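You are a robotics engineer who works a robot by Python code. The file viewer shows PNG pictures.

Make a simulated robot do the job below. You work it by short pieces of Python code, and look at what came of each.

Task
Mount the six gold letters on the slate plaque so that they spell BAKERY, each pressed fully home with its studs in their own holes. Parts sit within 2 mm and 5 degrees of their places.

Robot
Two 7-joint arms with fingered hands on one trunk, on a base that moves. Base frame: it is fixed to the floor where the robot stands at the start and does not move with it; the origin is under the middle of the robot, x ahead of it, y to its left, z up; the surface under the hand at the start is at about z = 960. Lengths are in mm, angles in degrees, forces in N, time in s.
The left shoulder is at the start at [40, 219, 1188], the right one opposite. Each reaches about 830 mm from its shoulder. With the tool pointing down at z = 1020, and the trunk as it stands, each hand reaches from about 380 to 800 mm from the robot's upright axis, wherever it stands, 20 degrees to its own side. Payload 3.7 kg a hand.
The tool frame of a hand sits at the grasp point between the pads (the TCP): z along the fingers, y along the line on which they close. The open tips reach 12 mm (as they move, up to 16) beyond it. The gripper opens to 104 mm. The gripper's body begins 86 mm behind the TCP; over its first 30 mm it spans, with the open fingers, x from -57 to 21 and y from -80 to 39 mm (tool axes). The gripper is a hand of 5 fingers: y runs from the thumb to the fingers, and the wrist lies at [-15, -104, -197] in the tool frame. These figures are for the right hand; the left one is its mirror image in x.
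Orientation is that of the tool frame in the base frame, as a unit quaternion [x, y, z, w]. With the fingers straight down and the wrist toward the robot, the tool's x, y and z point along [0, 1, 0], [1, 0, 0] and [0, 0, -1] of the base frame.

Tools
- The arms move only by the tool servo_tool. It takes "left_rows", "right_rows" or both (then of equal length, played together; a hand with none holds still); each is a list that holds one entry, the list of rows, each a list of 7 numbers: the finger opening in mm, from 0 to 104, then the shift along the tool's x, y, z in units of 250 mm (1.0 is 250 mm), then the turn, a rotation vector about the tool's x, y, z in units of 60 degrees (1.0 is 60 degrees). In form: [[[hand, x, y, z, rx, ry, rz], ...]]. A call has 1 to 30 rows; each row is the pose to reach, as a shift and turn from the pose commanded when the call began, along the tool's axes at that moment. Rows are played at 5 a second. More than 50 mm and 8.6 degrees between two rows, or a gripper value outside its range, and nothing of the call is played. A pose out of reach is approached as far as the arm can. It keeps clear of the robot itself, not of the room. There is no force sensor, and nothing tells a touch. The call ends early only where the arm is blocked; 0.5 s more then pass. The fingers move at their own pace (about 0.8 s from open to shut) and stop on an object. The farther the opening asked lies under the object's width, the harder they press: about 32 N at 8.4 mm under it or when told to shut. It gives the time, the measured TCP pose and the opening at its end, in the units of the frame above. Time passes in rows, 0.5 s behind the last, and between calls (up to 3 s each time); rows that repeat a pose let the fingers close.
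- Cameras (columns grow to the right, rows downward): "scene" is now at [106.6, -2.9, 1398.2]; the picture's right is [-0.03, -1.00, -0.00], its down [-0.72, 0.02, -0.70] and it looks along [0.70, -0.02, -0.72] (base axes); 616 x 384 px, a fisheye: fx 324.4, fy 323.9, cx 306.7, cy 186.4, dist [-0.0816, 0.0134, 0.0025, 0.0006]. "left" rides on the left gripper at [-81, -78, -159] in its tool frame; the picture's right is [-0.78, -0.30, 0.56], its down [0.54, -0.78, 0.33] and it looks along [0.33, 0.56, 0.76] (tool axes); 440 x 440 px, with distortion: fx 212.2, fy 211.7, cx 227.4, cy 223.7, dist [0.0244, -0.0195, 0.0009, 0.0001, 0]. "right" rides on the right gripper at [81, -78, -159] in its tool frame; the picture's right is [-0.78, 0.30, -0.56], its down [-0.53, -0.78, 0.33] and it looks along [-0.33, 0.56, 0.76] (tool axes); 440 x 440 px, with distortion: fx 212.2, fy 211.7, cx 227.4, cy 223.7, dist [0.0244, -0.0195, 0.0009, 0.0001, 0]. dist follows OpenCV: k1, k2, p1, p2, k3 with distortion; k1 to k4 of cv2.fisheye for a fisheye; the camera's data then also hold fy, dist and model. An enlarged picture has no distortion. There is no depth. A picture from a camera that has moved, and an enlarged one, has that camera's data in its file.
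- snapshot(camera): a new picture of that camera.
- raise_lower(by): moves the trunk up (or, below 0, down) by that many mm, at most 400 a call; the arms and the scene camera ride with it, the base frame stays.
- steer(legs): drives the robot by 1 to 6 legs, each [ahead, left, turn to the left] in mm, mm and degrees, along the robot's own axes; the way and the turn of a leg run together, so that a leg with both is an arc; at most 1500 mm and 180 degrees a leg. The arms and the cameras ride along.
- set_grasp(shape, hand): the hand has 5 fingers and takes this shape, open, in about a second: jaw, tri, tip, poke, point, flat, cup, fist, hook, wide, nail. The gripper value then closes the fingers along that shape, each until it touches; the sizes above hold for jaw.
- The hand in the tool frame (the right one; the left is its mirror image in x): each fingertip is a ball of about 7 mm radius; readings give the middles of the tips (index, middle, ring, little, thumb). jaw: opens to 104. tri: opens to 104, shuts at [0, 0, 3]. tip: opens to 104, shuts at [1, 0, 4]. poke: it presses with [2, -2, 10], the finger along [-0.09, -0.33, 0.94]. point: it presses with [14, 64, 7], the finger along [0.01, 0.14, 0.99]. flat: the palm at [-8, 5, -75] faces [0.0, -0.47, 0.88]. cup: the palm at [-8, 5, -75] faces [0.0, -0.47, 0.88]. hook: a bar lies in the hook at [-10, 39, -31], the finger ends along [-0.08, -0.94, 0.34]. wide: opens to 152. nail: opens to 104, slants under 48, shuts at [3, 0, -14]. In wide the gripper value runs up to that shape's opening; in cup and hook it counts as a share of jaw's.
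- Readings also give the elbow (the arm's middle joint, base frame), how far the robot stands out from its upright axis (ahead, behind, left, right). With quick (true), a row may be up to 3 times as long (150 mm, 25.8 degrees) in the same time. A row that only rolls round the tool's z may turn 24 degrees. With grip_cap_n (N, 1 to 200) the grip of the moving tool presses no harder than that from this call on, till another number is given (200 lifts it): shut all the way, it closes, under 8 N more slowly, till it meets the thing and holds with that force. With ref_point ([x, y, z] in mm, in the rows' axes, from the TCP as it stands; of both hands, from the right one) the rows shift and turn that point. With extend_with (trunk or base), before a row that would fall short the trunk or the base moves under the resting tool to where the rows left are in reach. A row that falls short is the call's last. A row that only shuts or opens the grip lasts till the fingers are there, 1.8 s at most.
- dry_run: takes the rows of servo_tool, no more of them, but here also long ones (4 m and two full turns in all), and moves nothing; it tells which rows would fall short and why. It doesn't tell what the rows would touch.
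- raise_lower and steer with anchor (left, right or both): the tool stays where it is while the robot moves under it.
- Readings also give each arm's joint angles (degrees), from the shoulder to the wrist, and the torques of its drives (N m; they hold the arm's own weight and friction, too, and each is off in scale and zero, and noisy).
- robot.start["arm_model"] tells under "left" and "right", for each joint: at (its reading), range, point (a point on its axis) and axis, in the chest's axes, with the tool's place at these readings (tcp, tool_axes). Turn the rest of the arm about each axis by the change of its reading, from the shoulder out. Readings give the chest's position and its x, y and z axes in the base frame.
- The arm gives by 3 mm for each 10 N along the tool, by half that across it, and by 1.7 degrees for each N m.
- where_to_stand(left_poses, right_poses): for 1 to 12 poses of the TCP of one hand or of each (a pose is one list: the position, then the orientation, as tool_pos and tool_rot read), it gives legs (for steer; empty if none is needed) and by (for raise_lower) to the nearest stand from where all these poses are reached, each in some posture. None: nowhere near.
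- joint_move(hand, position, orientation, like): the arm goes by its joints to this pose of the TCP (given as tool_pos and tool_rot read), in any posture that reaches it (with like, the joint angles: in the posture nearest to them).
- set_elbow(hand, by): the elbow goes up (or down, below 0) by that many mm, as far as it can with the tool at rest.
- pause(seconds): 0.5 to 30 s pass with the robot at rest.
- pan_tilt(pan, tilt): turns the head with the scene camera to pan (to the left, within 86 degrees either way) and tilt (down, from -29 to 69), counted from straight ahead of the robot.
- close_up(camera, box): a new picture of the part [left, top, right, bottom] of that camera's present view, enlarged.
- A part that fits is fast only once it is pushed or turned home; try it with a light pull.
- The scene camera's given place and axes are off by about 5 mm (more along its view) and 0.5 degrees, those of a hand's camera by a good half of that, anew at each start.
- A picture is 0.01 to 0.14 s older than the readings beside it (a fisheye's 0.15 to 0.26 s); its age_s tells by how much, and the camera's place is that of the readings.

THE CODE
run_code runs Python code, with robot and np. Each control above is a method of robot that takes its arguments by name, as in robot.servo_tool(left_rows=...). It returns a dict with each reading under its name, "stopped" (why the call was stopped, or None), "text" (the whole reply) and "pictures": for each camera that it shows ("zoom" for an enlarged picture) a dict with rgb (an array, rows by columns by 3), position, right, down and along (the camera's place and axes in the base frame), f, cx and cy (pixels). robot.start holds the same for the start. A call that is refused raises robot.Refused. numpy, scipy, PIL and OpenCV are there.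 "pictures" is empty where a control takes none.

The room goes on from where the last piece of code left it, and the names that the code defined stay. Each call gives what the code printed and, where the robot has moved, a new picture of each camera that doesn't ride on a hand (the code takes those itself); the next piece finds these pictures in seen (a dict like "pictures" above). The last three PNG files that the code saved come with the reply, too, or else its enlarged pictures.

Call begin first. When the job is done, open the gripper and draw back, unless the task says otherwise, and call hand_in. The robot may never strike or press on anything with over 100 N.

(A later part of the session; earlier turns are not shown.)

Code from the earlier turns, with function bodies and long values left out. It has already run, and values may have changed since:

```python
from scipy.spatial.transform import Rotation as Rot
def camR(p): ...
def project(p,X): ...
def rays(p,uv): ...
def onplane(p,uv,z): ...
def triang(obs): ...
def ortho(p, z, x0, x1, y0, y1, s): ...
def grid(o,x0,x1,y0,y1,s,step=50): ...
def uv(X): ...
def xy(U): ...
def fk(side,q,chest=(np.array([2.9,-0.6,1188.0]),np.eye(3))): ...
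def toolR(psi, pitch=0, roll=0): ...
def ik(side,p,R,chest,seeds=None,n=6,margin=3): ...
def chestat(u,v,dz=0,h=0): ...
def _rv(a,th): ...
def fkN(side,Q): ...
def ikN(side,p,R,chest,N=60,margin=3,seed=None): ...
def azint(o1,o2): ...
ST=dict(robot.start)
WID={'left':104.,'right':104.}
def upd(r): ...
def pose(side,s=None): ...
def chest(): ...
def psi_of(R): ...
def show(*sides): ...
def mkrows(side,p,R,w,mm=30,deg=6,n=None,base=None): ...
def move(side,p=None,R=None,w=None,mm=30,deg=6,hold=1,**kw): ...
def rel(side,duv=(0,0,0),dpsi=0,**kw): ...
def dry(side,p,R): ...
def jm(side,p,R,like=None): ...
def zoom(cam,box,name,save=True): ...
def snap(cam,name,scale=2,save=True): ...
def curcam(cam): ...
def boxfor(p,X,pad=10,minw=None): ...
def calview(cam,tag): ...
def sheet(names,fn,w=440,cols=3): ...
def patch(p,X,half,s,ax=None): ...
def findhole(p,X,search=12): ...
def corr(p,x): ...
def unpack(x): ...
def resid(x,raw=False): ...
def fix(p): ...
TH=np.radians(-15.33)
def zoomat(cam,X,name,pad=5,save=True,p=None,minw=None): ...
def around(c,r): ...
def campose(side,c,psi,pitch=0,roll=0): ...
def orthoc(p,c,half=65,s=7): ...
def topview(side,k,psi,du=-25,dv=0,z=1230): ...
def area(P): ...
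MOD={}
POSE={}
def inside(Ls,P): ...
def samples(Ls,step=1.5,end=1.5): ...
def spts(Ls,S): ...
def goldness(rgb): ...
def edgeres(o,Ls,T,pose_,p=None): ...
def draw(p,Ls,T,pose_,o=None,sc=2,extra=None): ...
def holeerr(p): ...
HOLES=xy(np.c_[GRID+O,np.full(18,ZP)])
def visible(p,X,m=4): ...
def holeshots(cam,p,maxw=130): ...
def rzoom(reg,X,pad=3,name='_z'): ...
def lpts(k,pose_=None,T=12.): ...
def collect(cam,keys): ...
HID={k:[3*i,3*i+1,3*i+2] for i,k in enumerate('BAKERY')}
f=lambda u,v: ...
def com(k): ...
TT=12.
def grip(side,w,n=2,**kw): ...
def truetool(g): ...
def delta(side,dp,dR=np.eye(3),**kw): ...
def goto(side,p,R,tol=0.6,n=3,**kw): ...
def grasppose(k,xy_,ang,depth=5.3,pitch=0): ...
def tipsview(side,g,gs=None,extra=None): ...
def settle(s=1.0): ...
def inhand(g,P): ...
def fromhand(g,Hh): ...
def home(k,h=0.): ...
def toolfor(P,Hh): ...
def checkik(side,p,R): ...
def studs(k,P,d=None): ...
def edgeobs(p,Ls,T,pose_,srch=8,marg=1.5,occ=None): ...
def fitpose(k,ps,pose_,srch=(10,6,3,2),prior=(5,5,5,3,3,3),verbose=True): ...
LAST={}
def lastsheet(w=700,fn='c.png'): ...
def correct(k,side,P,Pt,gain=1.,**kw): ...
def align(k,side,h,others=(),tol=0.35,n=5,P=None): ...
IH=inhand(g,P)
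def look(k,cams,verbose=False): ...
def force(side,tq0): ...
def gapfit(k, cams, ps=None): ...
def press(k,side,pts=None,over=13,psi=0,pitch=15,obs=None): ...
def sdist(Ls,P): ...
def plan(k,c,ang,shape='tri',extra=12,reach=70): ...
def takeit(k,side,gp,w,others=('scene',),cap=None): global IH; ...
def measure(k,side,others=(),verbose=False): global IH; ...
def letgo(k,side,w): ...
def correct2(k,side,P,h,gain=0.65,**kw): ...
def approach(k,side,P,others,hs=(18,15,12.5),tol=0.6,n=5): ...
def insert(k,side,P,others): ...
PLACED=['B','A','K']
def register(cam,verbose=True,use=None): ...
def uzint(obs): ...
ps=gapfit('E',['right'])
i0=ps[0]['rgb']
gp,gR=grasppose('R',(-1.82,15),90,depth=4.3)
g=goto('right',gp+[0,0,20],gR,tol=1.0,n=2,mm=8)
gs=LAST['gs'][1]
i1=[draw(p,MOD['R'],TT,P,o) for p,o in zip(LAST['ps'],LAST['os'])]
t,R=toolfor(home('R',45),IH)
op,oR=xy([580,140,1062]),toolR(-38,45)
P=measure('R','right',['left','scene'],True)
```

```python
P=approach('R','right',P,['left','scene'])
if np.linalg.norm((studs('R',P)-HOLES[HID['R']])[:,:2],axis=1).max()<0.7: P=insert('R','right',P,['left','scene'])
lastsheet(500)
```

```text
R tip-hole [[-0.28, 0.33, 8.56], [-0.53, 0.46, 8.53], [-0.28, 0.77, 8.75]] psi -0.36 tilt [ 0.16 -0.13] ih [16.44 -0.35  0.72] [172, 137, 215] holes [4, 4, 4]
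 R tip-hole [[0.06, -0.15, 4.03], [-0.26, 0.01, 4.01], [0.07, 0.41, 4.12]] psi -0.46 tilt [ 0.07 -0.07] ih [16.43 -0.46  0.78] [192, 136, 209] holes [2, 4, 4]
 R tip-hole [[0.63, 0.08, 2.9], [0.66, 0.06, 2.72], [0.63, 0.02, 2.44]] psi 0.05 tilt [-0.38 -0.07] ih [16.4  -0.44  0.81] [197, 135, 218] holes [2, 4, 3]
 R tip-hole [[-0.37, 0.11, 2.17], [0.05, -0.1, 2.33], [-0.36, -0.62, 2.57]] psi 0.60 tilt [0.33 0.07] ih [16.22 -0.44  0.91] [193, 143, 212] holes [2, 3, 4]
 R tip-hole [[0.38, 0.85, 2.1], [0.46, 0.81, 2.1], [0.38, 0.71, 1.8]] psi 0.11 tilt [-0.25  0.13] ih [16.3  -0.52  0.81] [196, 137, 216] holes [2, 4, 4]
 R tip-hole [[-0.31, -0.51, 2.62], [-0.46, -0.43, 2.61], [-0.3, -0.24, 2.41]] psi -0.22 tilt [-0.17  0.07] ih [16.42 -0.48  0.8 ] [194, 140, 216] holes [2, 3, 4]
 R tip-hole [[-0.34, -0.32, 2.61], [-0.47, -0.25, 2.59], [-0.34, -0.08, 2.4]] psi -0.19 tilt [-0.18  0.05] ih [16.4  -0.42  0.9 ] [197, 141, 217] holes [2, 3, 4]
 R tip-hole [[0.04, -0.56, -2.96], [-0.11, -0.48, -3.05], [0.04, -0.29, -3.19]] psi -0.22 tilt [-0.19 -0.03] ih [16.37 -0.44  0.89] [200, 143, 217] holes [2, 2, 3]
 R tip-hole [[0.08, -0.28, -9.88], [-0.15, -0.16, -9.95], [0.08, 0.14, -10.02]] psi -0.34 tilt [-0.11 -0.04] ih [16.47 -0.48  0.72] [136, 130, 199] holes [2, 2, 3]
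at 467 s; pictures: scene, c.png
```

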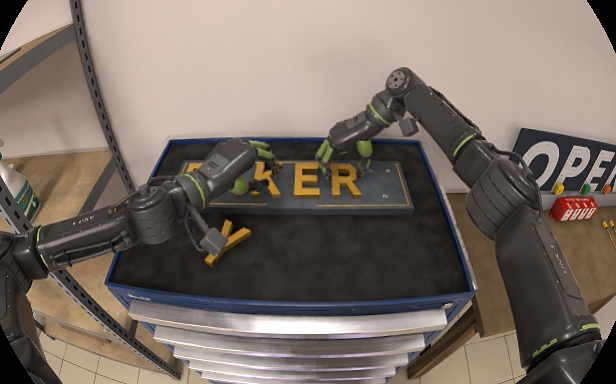

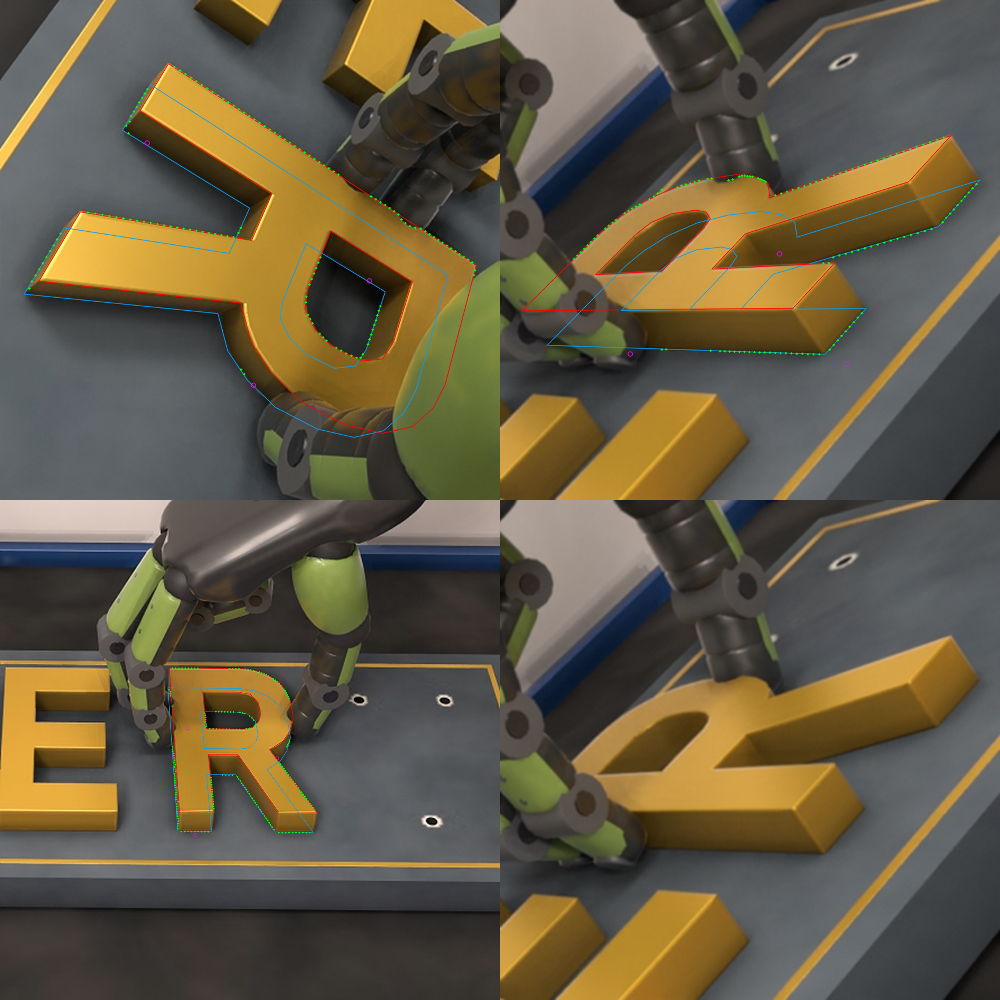

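```python
letgo('R','right',64);ps=gapfit('R',['left']);i0=ps[0]['rgb']
move('right',xy([620,-40,1075]),toolR(60))
look('R',['right','left','scene']);PLACED.append('R')
move('left',xy([590,270,1110]),toolR(-20,25));move('left',xy([600,400,1130]),toolR(-5,10));show('left')
look('E',['right','scene']);look('R',['right','scene'])
gp,gR=grasppose('Y',(0.07,-22.5),90,depth=4.3);checkik('right',gp,gR);print(dry('right',gp+[0,0,60],gR)[:120])
move('right',gp+[0,0,60],gR,w=34,hold=2);show('right')
g=goto('right',gp+[0,0,20],gR,tol=1.0,n=2,mm=8);look('Y',['right','scene']);gp2,gR2=grasppose('Y',(0.07,-22.5),90,depth=4.3);print(uv(POSE['Y'][0]),uv(gp2-gp));gs=LAST['gs'][1]
sheet([i0]+tipsview('right',g,gs),'c.png',600,3)
```

```text
w 63.8
 gap R {'left': [0.29, 0.23, 0.18]}
 R gap at studs [0.19 0.16 0.08] xy [-0.13 -0.2 ] psi -0.20 [201, 188, 211]
left uvz [ 598.04  399.94 1128.9 ] psi -4.85 zdir [ 17.7  -1.8 -98.4] w 10.8 q [111.  69. -99. 103.  74. -58.  36.] elb [ 209.  573. 1260.]
 E gap at studs [ 0.21  0.   -0.04] xy [-0.48 -0.53] psi 0.06 [193, 251]
 R gap at studs [0.33 0.28 0.19] xy [-0.17 -0.28] psi -0.20 [197, 228]
ik err 0.0 [ 72.   4. -76.  93.  59. -68.  21.] elbow [ 389. -156. 1118.]
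every row is in reach
right fingertips at the last pose, as now bent (base frame): [[532.0, 131.0, 1038.0], [545.0, 120.
right uvz [ 468.82  227.54 1042.3 ] psi 63.60 zdir [   0.     0.2 -100. ] w 34.8 q [ 87.   6. -81.  94.  71. -65.  26.] elb [ 404. -160. 1200.]
  goto err [ -1.45  -0.63 -40.76] [-0.11 -0.11  0.3 ] holes 0
  goto err [ 1.25 -0.46 -0.01] [ 0.02 -0.11 -0.15] holes 0
  goto err [-0.77  0.24  0.52] [ 0.11  0.39 -0.09] holes 0
 Y gap at studs [-10.16 -10.18  -9.86] xy [-165.26  301.58] psi -25.86 [74, 110]
[488.47 217.51 981.39] [ 0.16 -0.15 -0.22]
at 483 s; pictures: scene, c.png
```

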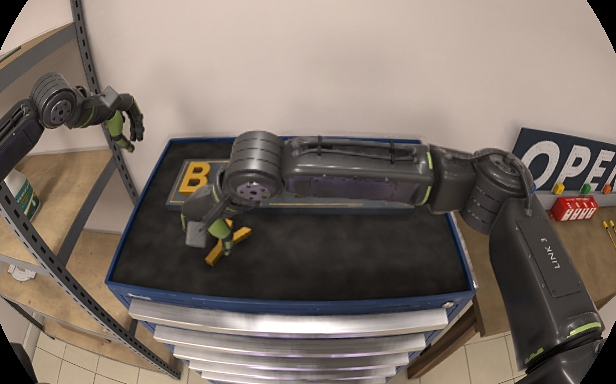

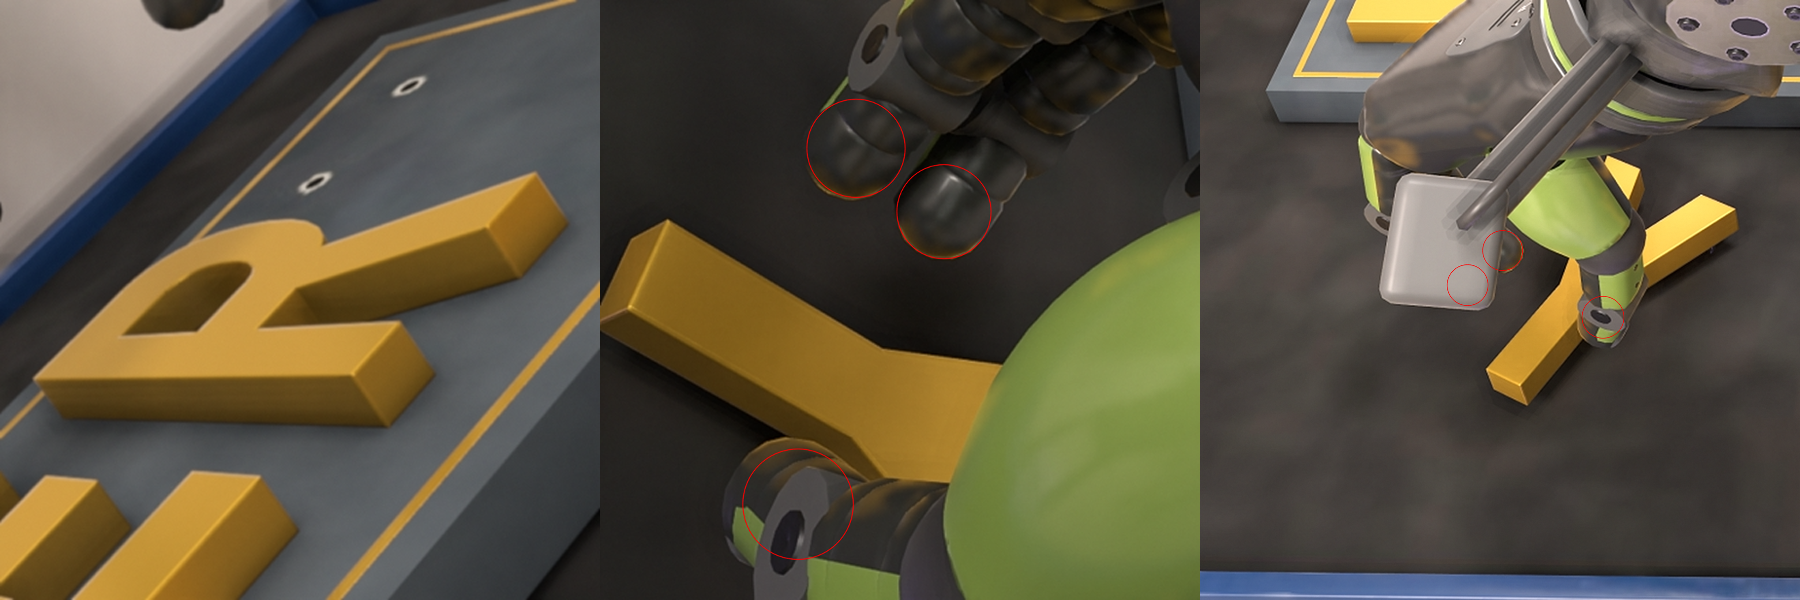

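```python
P=takeit('Y','right',gp2-[0,0,0.7],5.5);i1=[draw(p,MOD['Y'],TT,P,o) for p,o in zip(LAST['ps'],LAST['os'])]
rel('right',(0,0,15),mm=4,hold=2);P=measure('Y','right',['scene']);sheet(i1+[draw(p,MOD['Y'],TT,P,o) for p,o in zip(LAST['ps'],LAST['os'])],'c.png',500,4)
```

```text
at grasp, err [ 0.03 -0.59  0.62]
w 16.2 [[7.1, 15.4, 3.0], [-12.2, 12.4, 1.6], [-25.2, -4.4, -65.0], [-37.2, -5.4, -70.7], [1.1, -8.0, -0.3]]
 Y tip-hole [[-158.6, 277.68, -19.87], [-182.16, 285.45, -17.33], [-155.04, 328.54, -22.05]] psi -36.00 tilt [0.15 4.4 ] ih [-23.09   0.1    0.91] [68, 84] holes [0, 0]
 Y tip-hole [[-159.18, 280.17, -5.27], [-180.68, 286.56, -2.4], [-157.38, 326.32, -6.02]] psi -32.49 tilt [0.89 4.3 ] ih [-23.3    0.4   -0.84] [70, 103] holes [0, 0]
at 489 s; pictures: scene, c.png
```

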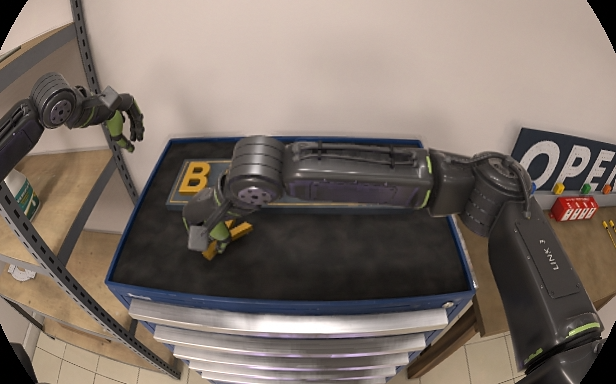

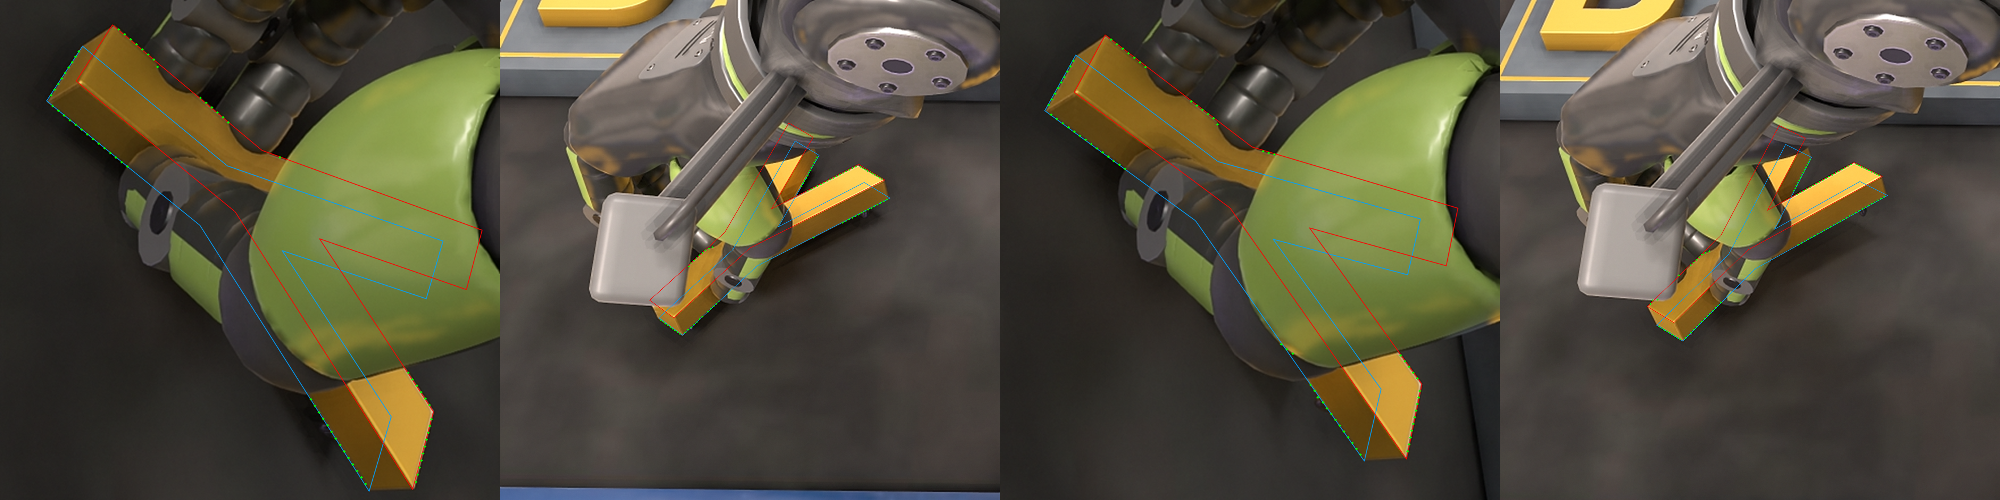

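```python
Rl=lambda a:Rot.from_euler('z',TH+np.radians(a-90)).as_matrix()
correct('Y','right',P,(P[0]*[1,1,0]+[0,0,990],Rl(-30)),mm=4,deg=2);P=measure('Y','right',['scene'])
correct('Y','right',P,(xy([490,0,991]),Rl(-10)),mm=12,deg=2);P=measure('Y','right',['scene']);show('right');lastsheet(600)
```

```text
Y tip-hole [[-161.98, 268.97, 2.13], [-185.85, 277.64, 9.11], [-158.1, 319.49, -6.47]] psi -35.74 tilt [-1.02 13.19] ih [-20.89  -4.83 -11.91] [11, 7] holes [0, 0]
 Y tip-hole [[-158.73, 87.7, -0.42], [-165.53, 88.88, -7.31], [-159.73, 103.92, -15.41]] psi -11.39 tilt [-9.95 -8.17] ih [-19.48  -2.56 -10.32] [37, 23] holes [0, 2]
right uvz [466.07   6.86 984.1 ] psi 92.15 zdir [-13.2  26.9 -95.4] w 15.6 q [ 67.  44. -71.  98. 118. -61. -50.] elb [ 309. -358. 1125.]
at 495 s; pictures: scene, c.png
```

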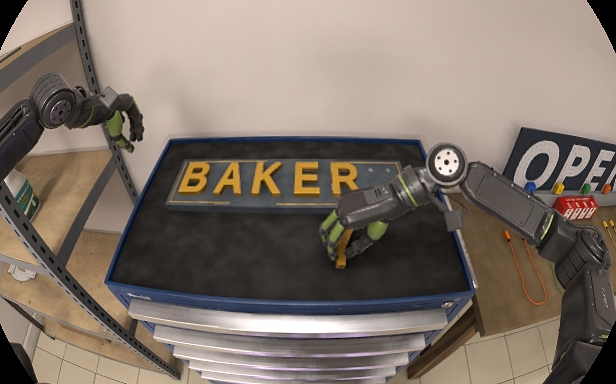

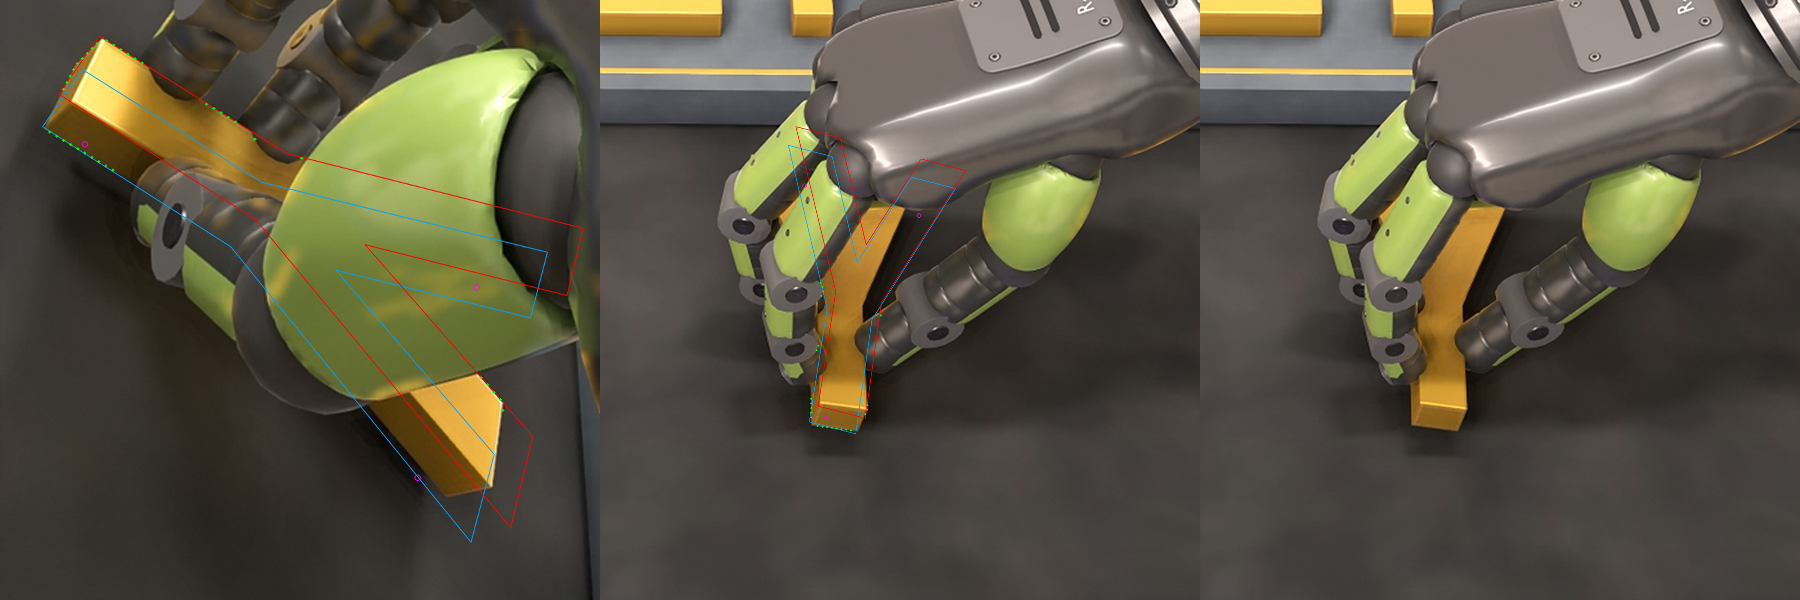

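```python
print(ST['right_fingertips'],ST['right_joint torques'])
g=register('right');gs=register('scene');t,R=truetool(g);print(uv(t),uv(pose('right')[0]))
Pc=(t+R@[-23,0,0],R@np.array([[0,-1,0],[-1,0,0],[0,0,-1.]]))
z=rzoom(g,lpts('Y',Pc),10);zs=rzoom(gs,lpts('Y',Pc),8)
def multifit(k,ps,P0,n=25,sp=3,sr=6,seed=0):
    rng=np.random.default_rng(seed);best=[]
    for i in range(n):
        Pi=(P0[0]+rng.normal(0,sp,3)*(i>0),Rot.from_rotvec(np.radians(rng.normal(0,sr,3))*(i>0)).as_matrix()@P0[1])
        try: Pf,os_=fitpose(k,ps,Pi,srch=(25,15,8,3,2),prior=(15,15,15,12,12,12),verbose=False)
        except Exception as ex: continue
        best.append((sum(int((np.abs(edgeres(o,MOD[k],TT,Pf))<1.5).sum()) for o in os_),i,Pf,os_))
    best.sort(key=lambda a:-a[0]);print([b[0] for b in best]);return best[0][2],best[0][3]
P,os_=multifit('Y',[z,zs],Pc,n=14);IH=inhand(g,P);LAST.update(k='Y',ps=[z,zs],os=os_,P=P,g=g)
print(uv(P[0]),psi_of(P[1]),np.degrees(uv(P[1][:,2])[:2]),'stud z',studs('Y',P)[:,2],'ih',IH[0],Rot.from_matrix(IH[1]@np.array([[0,-1,0],[-1,0,0],[0,0,-1.]])).as_rotvec(degrees=True));lastsheet(640)
```

```text
[[6.9, 15.1, 3.3], [-14.6, 12.6, 1.9], [-25.2, -4.4, -65.0], [-37.2, -5.4, -70.7], [-1.0, -8.3, 1.5]] [12.76, 0.82, 7.17, 0.35, 0.38, 0.24, 0.09]
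 reg right [] [] [0. 0. 0. 0. 0. 0.]
 reg scene [15, 16] [('E', 250, 0.72), ('R', 176, 0.43), ('K', 198, 0.16)] [-3.61 -2.29  2.75  0.13 -0.01  0.14]
[466.85   7.01 984.35] [466.07   6.86 984.1 ]
[97, 97, 97, 97, 96, 96, 96, 96, 96, 94, 94, 94, 94, 62]
[490.16   9.22 985.  ] -2.8697454387247845 [ -0.79 -10.48] stud z [967.23 959.9  963.19] ih [-23.17   1.51  -3.09] [ 5.23 -8.37  5.05]
at 495 s; pictures: c.png
```

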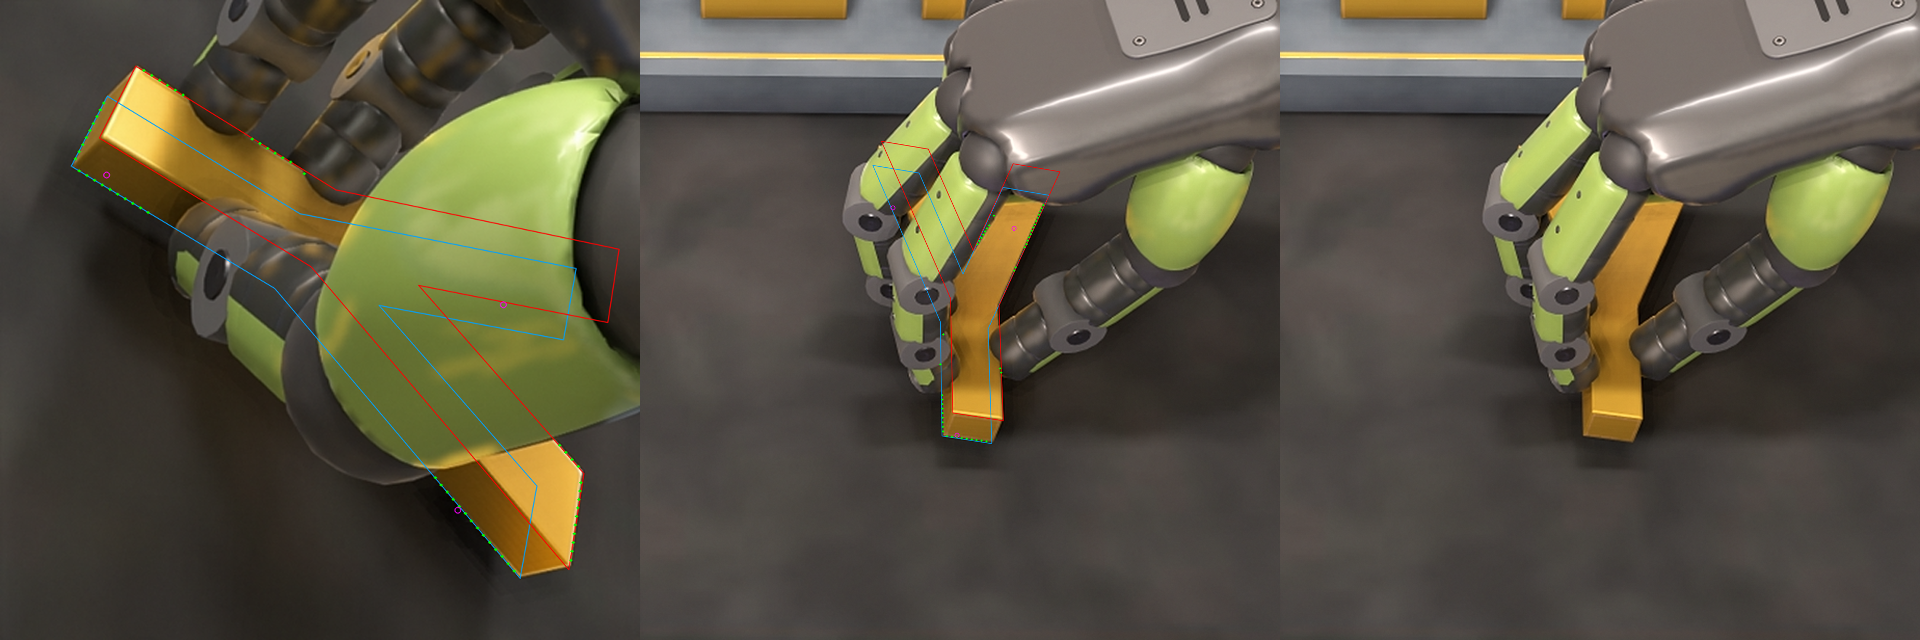

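```python
def measure2(k,side,others):
    global IH
    g=register(side,False);P0=fromhand(g,IH);gs=[g]+[register(c,False) for c in others];ps=[rzoom(a,lpts(k,P0),8) for a in gs]
    P,os_=multifit(k,ps,P0,n=5,sp=2,sr=4);IH=inhand(g,P);LAST.update(k=k,ps=ps,os=os_,P=P,g=g,gs=gs)
    print(uv(P[0]),'psi %.1f'%psi_of(P[1]),'tilt',np.degrees(uv(P[1][:,2])[:2]),'stud z',studs(k,P)[:,2],'ih',IH[0],[len(o['q']) for o in os_]);return P
rel('right',(0,0,4),mm=2,hold=1);P=(P[0]+[0,0,4],P[1]);LAST['g']=register('right',False)
correct('Y','right',P,(xy([490,9,988]),Rl(-3)),mm=3,deg=1.5);P=measure2('Y','right',['scene']);lastsheet(600);show('right')
```

```text
[141, 141, 141, 141, 141]
[490.54   5.43 984.45] psi -7.2 tilt [ 4.52 -1.33] stud z [959.54 959.02 965.77] ih [-23.71  -1.11  -0.54] [64, 83]
right uvz [467.09   5.79 987.4 ] psi 91.68 zdir [-14.7   9.  -98.5] w 14.7 q [ 75.  41. -76.  98. 112. -65. -40.] elb [ 331. -345. 1151.]
at 498 s; pictures: scene, c.png
```

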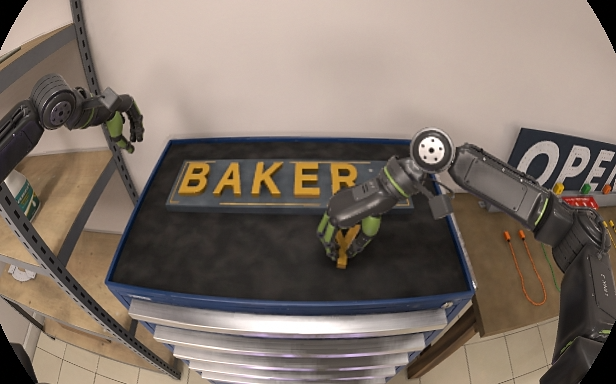

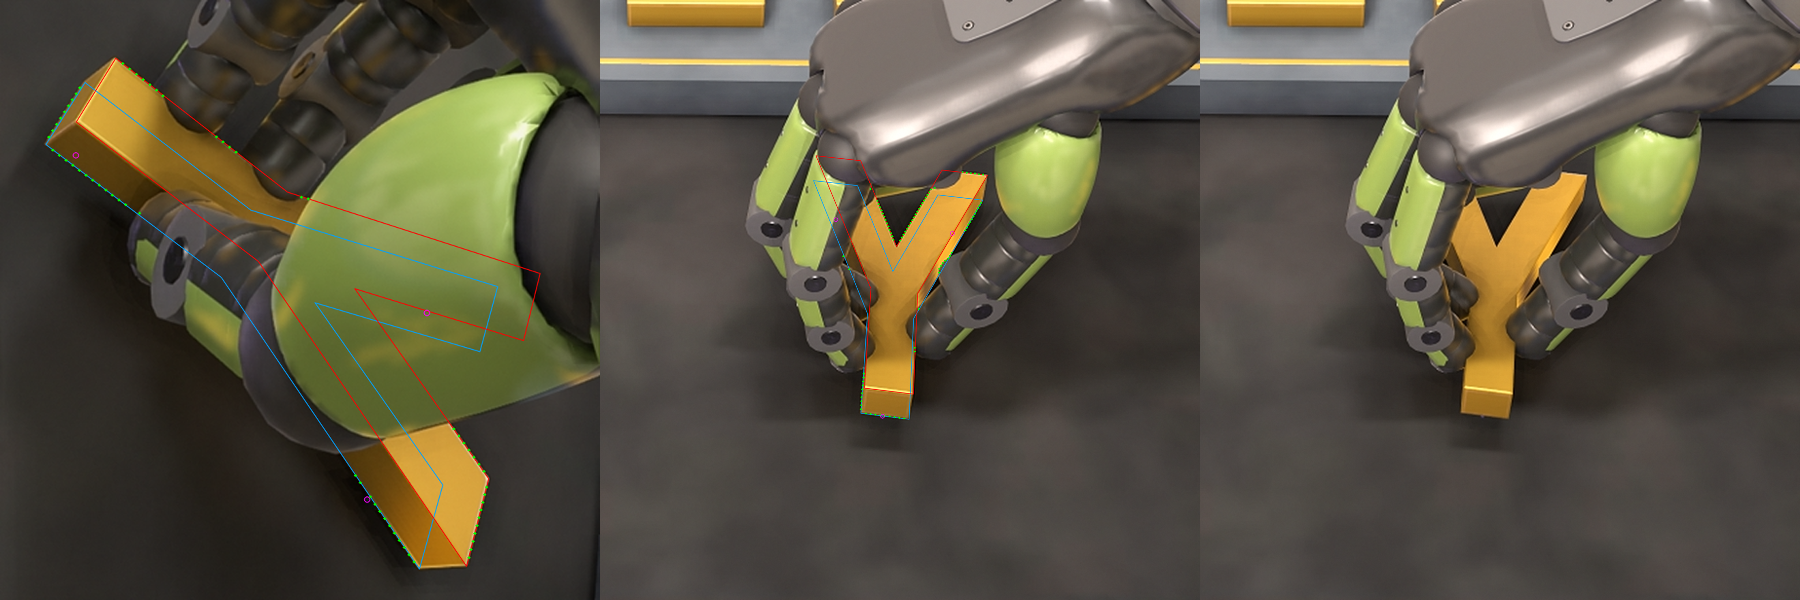

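```python
correct('Y','right',P,(xy([490,5.4,981.8]),Rl(-7)),mm=1.2,deg=0.8);P=measure2('Y','right',['scene'])
if studs('Y',P)[:,2].max()<962.5:
    upd(robot.servo_tool(right_rows=[[[w,0,0,0,0,0,0] for w in (9,12,15,18,22,27,32,34,34)]]));WID['right']=34.
    rel('right',(0,0,18),mm=5,hold=0);rel('right',(0,0,40),mm=14)
    POSE['Y']=(xy([490,5.4,981.5]),Rl(-7))
    upd(robot.set_grasp(shape='tip',hand='right'));grip('right',90,3)
    gp,gR=grasppose('Y',(0,-8),0,depth=5);move('right',gp+[0,0,55],gR,hold=2);show('right')
    g=register('right');gs=register('scene');ps=[rzoom(a,lpts('Y'),8) for a in (g,gs)];P,os_=multifit('Y',ps,POSE['Y'],n=5,sp=2,sr=3);POSE['Y']=P;LAST.update(k='Y',ps=ps,os=os_,P=P)
    print(uv(P[0]),psi_of(P[1]),studs('Y',P)[:,2])
lastsheet(600)
```

```text
[131, 131, 131, 131, 131]
[487.07   5.34 983.25] psi -6.9 tilt [ 0.27 -2.49] stud z [961.73 960.02 961.66] ih [-19.94  -2.04  -1.78] [61, 80]
right uvz [ 480.51    6.36 1035.4 ] psi -6.94 zdir [   0.6   -0.2 -100. ] w 89.9 q [  87.   29.  -84.  123.   53. -101.   95.] elb [ 371. -287. 1204.]
 reg right [15, 16] [('E', 195, 1.61), ('K', 169, 0.14), ('R', 132, 0.2)] [ 0.09  0.87 -0.38  0.14  0.11 -0.08]
 reg scene [] [('E', 173, 0.93), ('R', 64, 1.19), ('K', 137, 0.11)] [-3.82 -2.13  2.99  0.11 -0.02  0.15]
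[320, 320, 320, 320, 320]
[487.11   7.14 981.97] -4.087499854472761 [959.88 959.88 960.06]
at 512 s; pictures: scene, c.png
```

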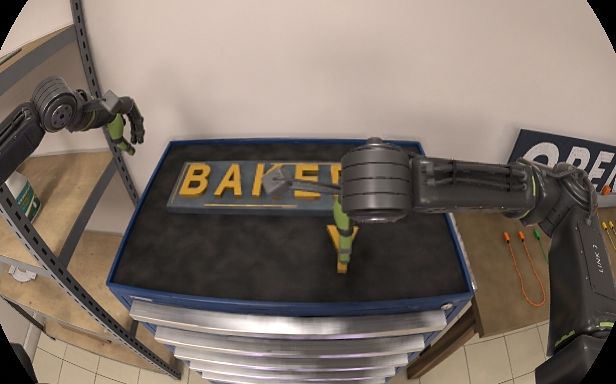

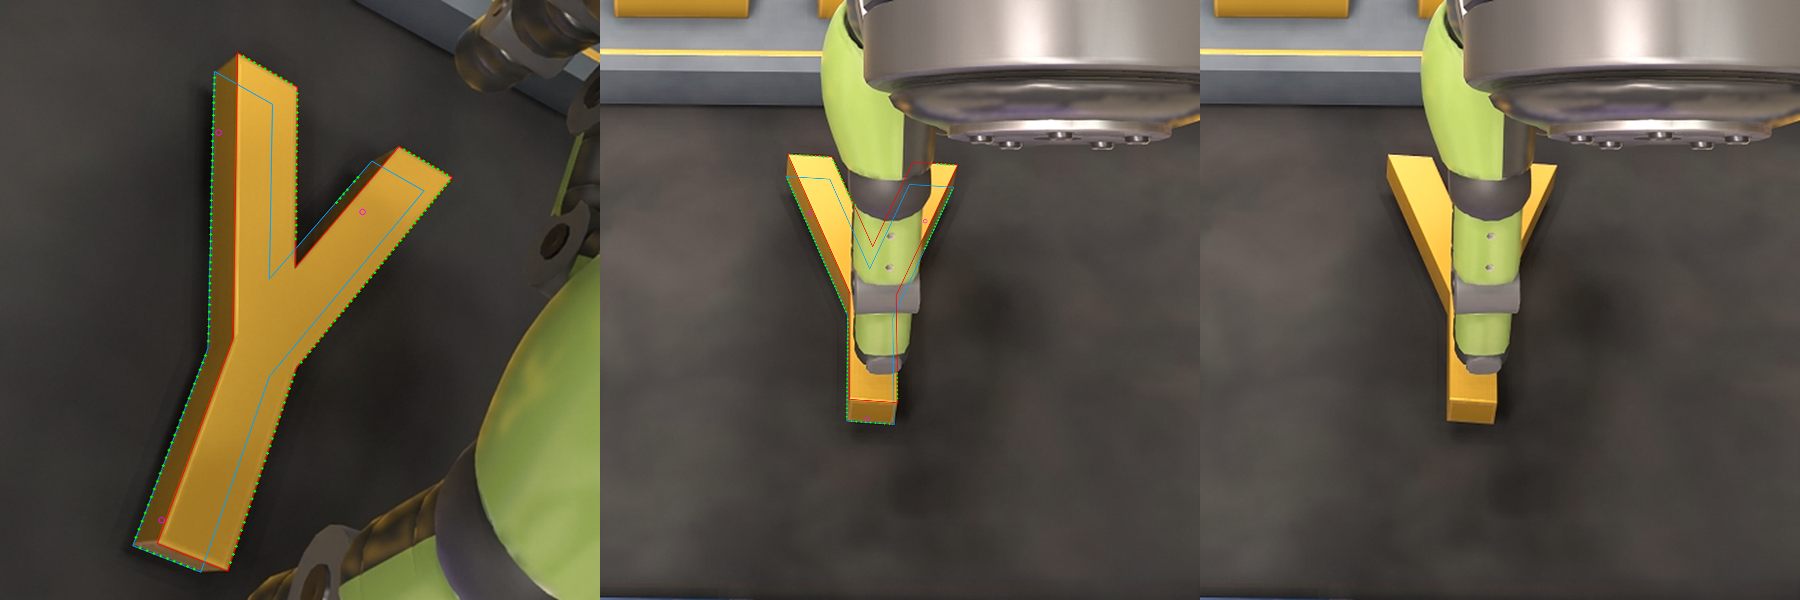

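```python
POSE['Y']=(P[0]*[1,1,0]+[0,0,981.7],Rl(psi_of(P[1])))
gp,gR=grasppose('Y',(0,-11),0,depth=5.5);grip('right',92,3)
g=goto('right',gp+[0,0,16],gR,tol=0.7,n=3,mm=8);look('Y',['right']);gp2,_=grasppose('Y',(0,-11),0,depth=5.5);print(uv(gp2-gp),ST['right_fingertips'])
sheet(tipsview('right',g,register('scene')),'c.png',650,2)
```

```text
goto err [ -4.67   2.02 -40.12] [0.05 0.24 2.75] holes 2
  goto err [-0.48  0.36  0.27] [-0.08 -0.05  0.17] holes 2
 Y gap at studs [-9.81 -9.76 -9.48] xy [-165.18   95.97] psi -4.14 [175]
[ 0.13 -0.05  0.12] [[-0.2, 52.8, 4.0], [-9.2, -4.1, -47.0], [-24.6, -7.0, -54.2], [-35.8, -8.0, -62.3], [0.0, -53.2, 2.8]]
 reg scene [] [('E', 250, 0.92), ('R', 135, 0.65), ('K', 193, 0.13)] [-3.73 -2.04  2.29  0.11 -0.04  0.14]
at 514 s; pictures: scene, c.png
```

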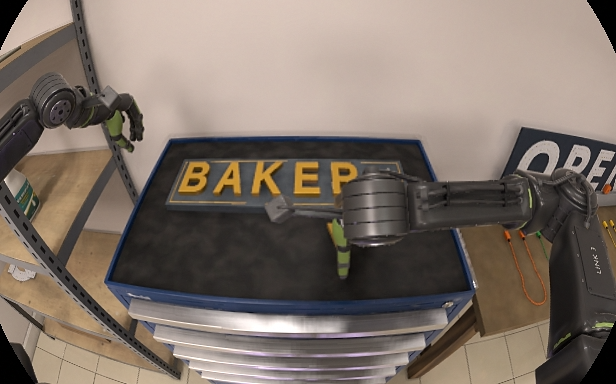

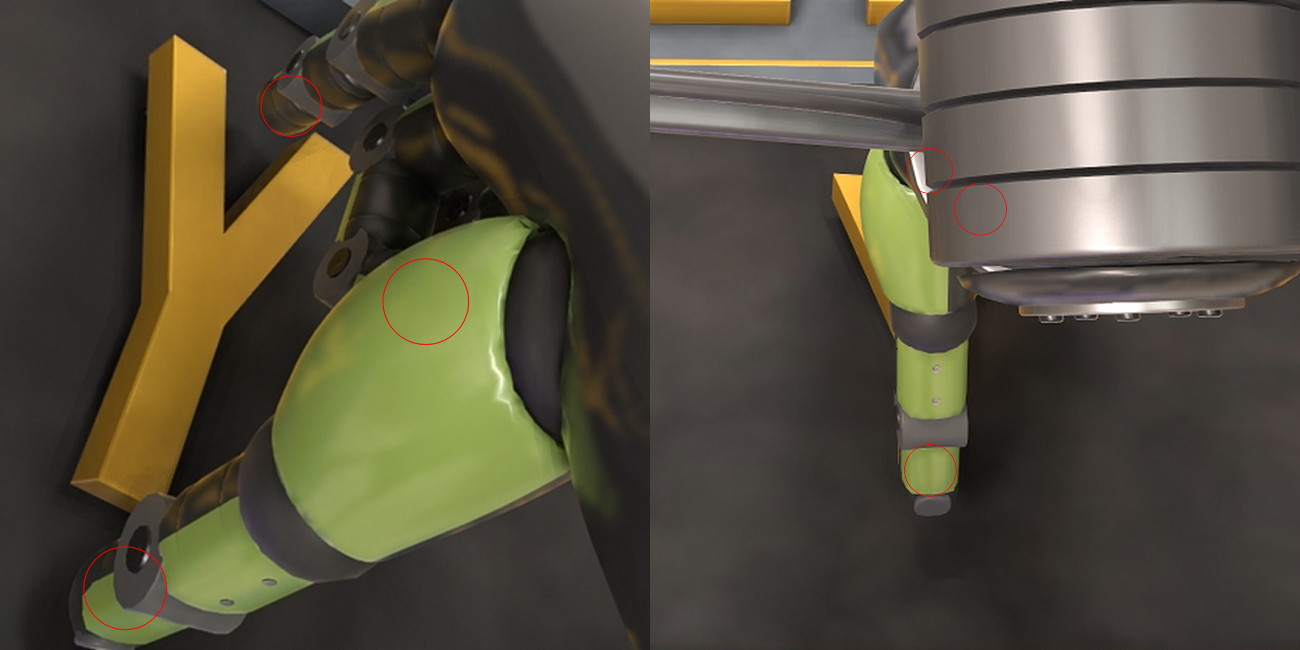

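```python
P=takeit('Y','right',gp2,63,others=());i1=[draw(p,MOD['Y'],TT,P,o) for p,o in zip(LAST['ps'],LAST['os'])]
if len(LAST['os'][0]['q'])>100 and np.ptp(studs('Y',P)[:,2])<3:
    rel('right',(0,0,12),mm=4,hold=2);P=measure('Y','right');i1+=[draw(p,MOD['Y'],TT,P,o) for p,o in zip(LAST['ps'],LAST['os'])]
    settle(2);P=measure('Y','right')
sheet(i1,'c.png',600,2)
```

```text
at grasp, err [ 0.83  0.28 -0.13]
w 83.7 [[2.2, 35.1, 6.1], [-9.1, -2.4, -59.2], [-25.1, -4.1, -66.3], [-37.0, -5.3, -71.4], [0.2, -40.0, 5.0]]
 Y tip-hole [[-162.57, 96.56, -19.77], [-163.7, 96.6, -18.53], [-163.09, 98.89, -17.9]] psi -1.65 tilt [0.95 1.74] ih [ 1.55 12.42 -2.64] [129] holes [2]
 Y tip-hole [[-163.48, 96.69, -8.15], [-164.47, 96.73, -6.58], [-163.94, 98.73, -6.38]] psi -1.44 tilt [0.76 2.24] ih [ 1.59 12.38 -2.45] [132] holes [2]
 Y tip-hole [[-163.31, 96.61, -8.03], [-164.28, 96.65, -6.5], [-163.76, 98.63, -6.3]] psi -1.43 tilt [0.74 2.18] ih [ 1.51 12.47 -2.3 ] [133] holes [2]
at 521 s; pictures: scene, c.png
```

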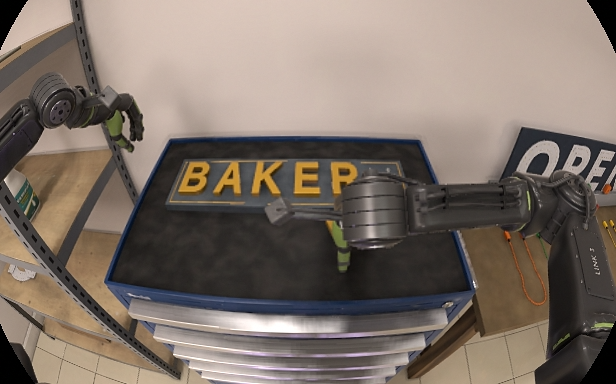

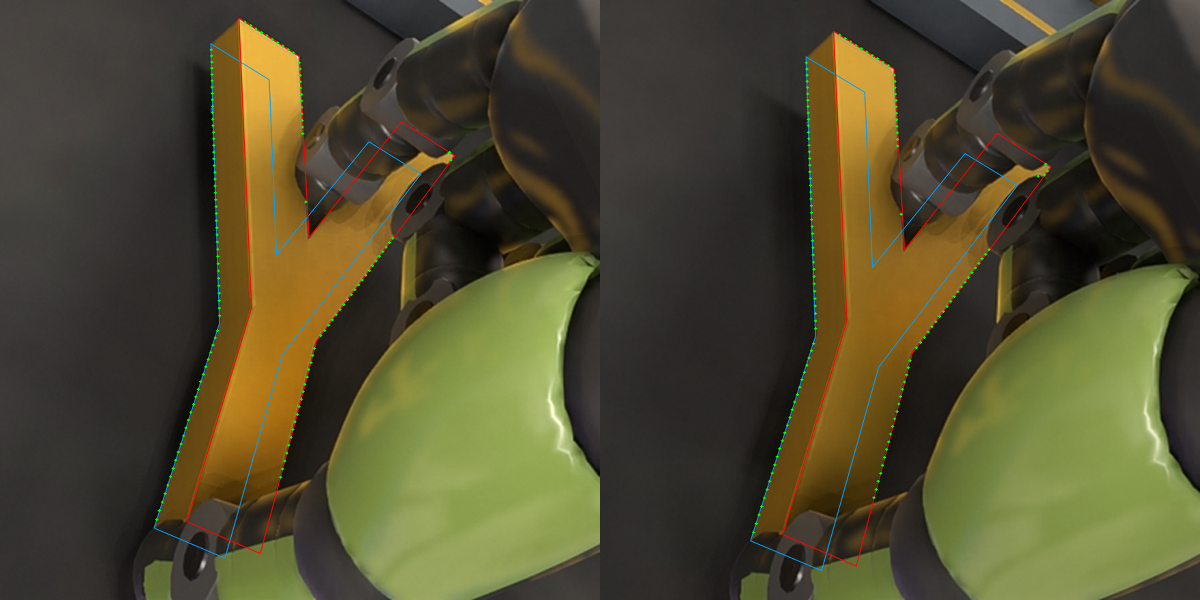

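```python
rel('right',(0,0,45),mm=10);P=measure('Y','right')
assert len(LAST['os'][0]['q'])>100
t,R=toolfor(home('Y',45),IH);print(uv(t),psi_of(R),uv(R[:,2]));move('right',t,R,mm=15,hold=2);show('right')
move('left',xy([585,260,1100]),toolR(-25,30));move('left',xy([575,105,1062]),toolR(-42,45),hold=2);show('left')
P=measure('Y','right',['left','scene'],True);lastsheet(650)
```

```text
Y tip-hole [[-168.72, 101.84, 46.91], [-169.53, 101.9, 48.85], [-169.11, 103.5, 47.87]] psi -1.17 tilt [0.05 2.79] ih [  6.32   7.6  -11.94] [123] holes [1]
[ 644.42  -95.17 1024.19] -3.079854394994953 [-0.    0.05 -1.  ]
right uvz [ 646.41  -94.98 1024.7 ] psi -2.99 zdir [  0.3   5.4 -99.9] w 83.3 q [ 85.  39. -81.  92.  57. -73.  59.] elb [ 344. -334. 1192.]
left uvz [ 574.02  104.79 1060.9 ] psi -42.73 zdir [ 52.4 -47.1 -71. ] w 10.8 q [ 72.  51. -84. 118.   1. -25.  77.] elb [ 290.  521. 1144.]
 reg right [15, 17] [('R', 236, 0.18), ('E', 113, 1.17)] [ 0.25  0.75  0.66 -0.02 -0.   -0.05]
 reg left [15, 16, 17] [('K', 164, 0.25), ('A', 137, 1.39), ('E', 87, 1.27)] [ 0.48 -0.45  1.15 -0.01  0.01 -0.08]
 reg scene [15, 17] [('E', 202, 0.57), ('R', 213, 0.32), ('K', 40, 0.93)] [-3.06 -3.25  2.9   0.2  -0.    0.04]
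 fit Y [ 659.54  -96.01 1026.47] psi -0.28 tilt [ 0.53 -0.41] [(127, 0.14), (141, 0.15), (90, 0.24)] bias [0.32 0.49 0.61]
 Y tip-hole [[7.08, -6.19, 24.84], [6.89, -6.18, 24.55], [6.99, -5.8, 25.43]] psi -0.28 tilt [ 0.53 -0.41] ih [ 1.72 12.77 -2.42] [127, 141, 90] holes [2, 3, 2]
at 529 s; pictures: scene, c.png
```

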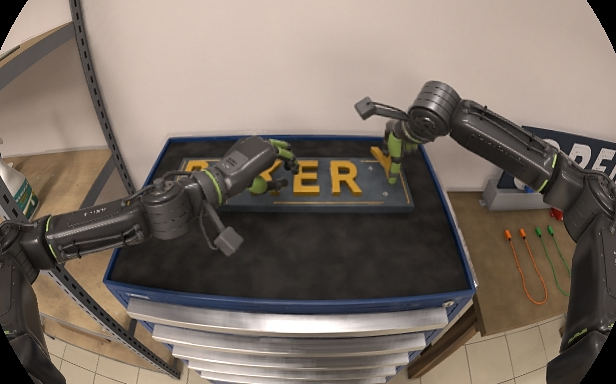

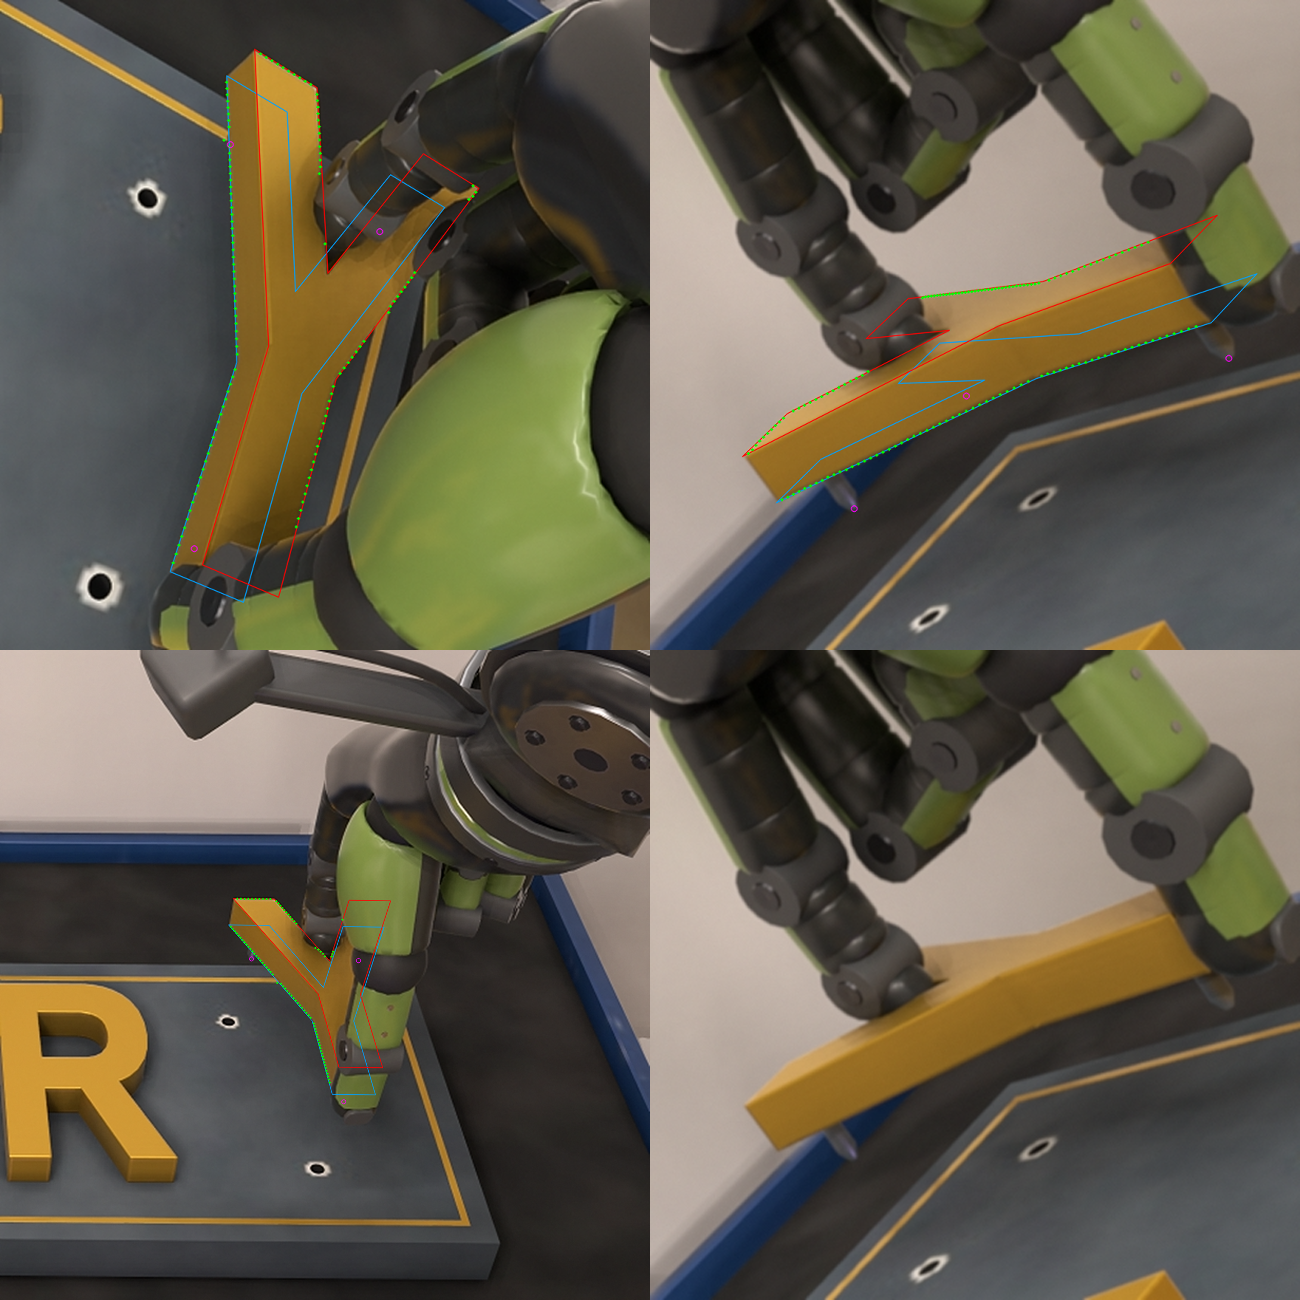

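```python
_measure=measure
def measure(k,side,others=(),verbose=False):
    old=IH[0].copy();settle(0.6);P=_measure(k,side,others,verbose)
    assert np.linalg.norm(IH[0]-old)<2.5 and len(LAST['os'][0]['q'])>70,'fit doubtful'
    return P
correct('Y','right',P,home('Y',24),mm=4);P=measure('Y','right',['left','scene'])
P=approach('Y','right',P,['left','scene']);lastsheet(600)
```

```text
Y tip-hole [[-0.17, 1.72, 14.49], [-0.1, 1.72, 14.38], [-0.13, 1.56, 14.85]] psi 0.11 tilt [ 0.3  -0.15] ih [ 1.72 12.71 -2.41] [131, 126, 92] holes [1, 3, 2]
 Y tip-hole [[-1.31, -0.07, 7.92], [-1.18, -0.07, 8.06], [-1.25, -0.33, 8.03]] psi 0.19 tilt [0.03 0.2 ] ih [ 1.8  12.63 -2.46] [132, 107, 93] holes [1, 3, 1]
 Y tip-hole [[0.05, -0.29, 4.32], [0.15, -0.29, 4.08], [0.1, -0.48, 4.34]] psi 0.14 tilt [ 0.1  -0.34] ih [ 1.32 13.1  -1.56] [128, 121, 93] holes [0, 2, 1]
 Y tip-hole [[-0.19, -0.14, 2.88], [-0.05, -0.14, 2.69], [-0.12, -0.41, 2.25]] psi 0.20 tilt [-0.38 -0.27] ih [ 1.33 13.13 -1.56] [127, 126, 92] holes [0, 2, 0]
at 537 s; pictures: scene, c.png
```

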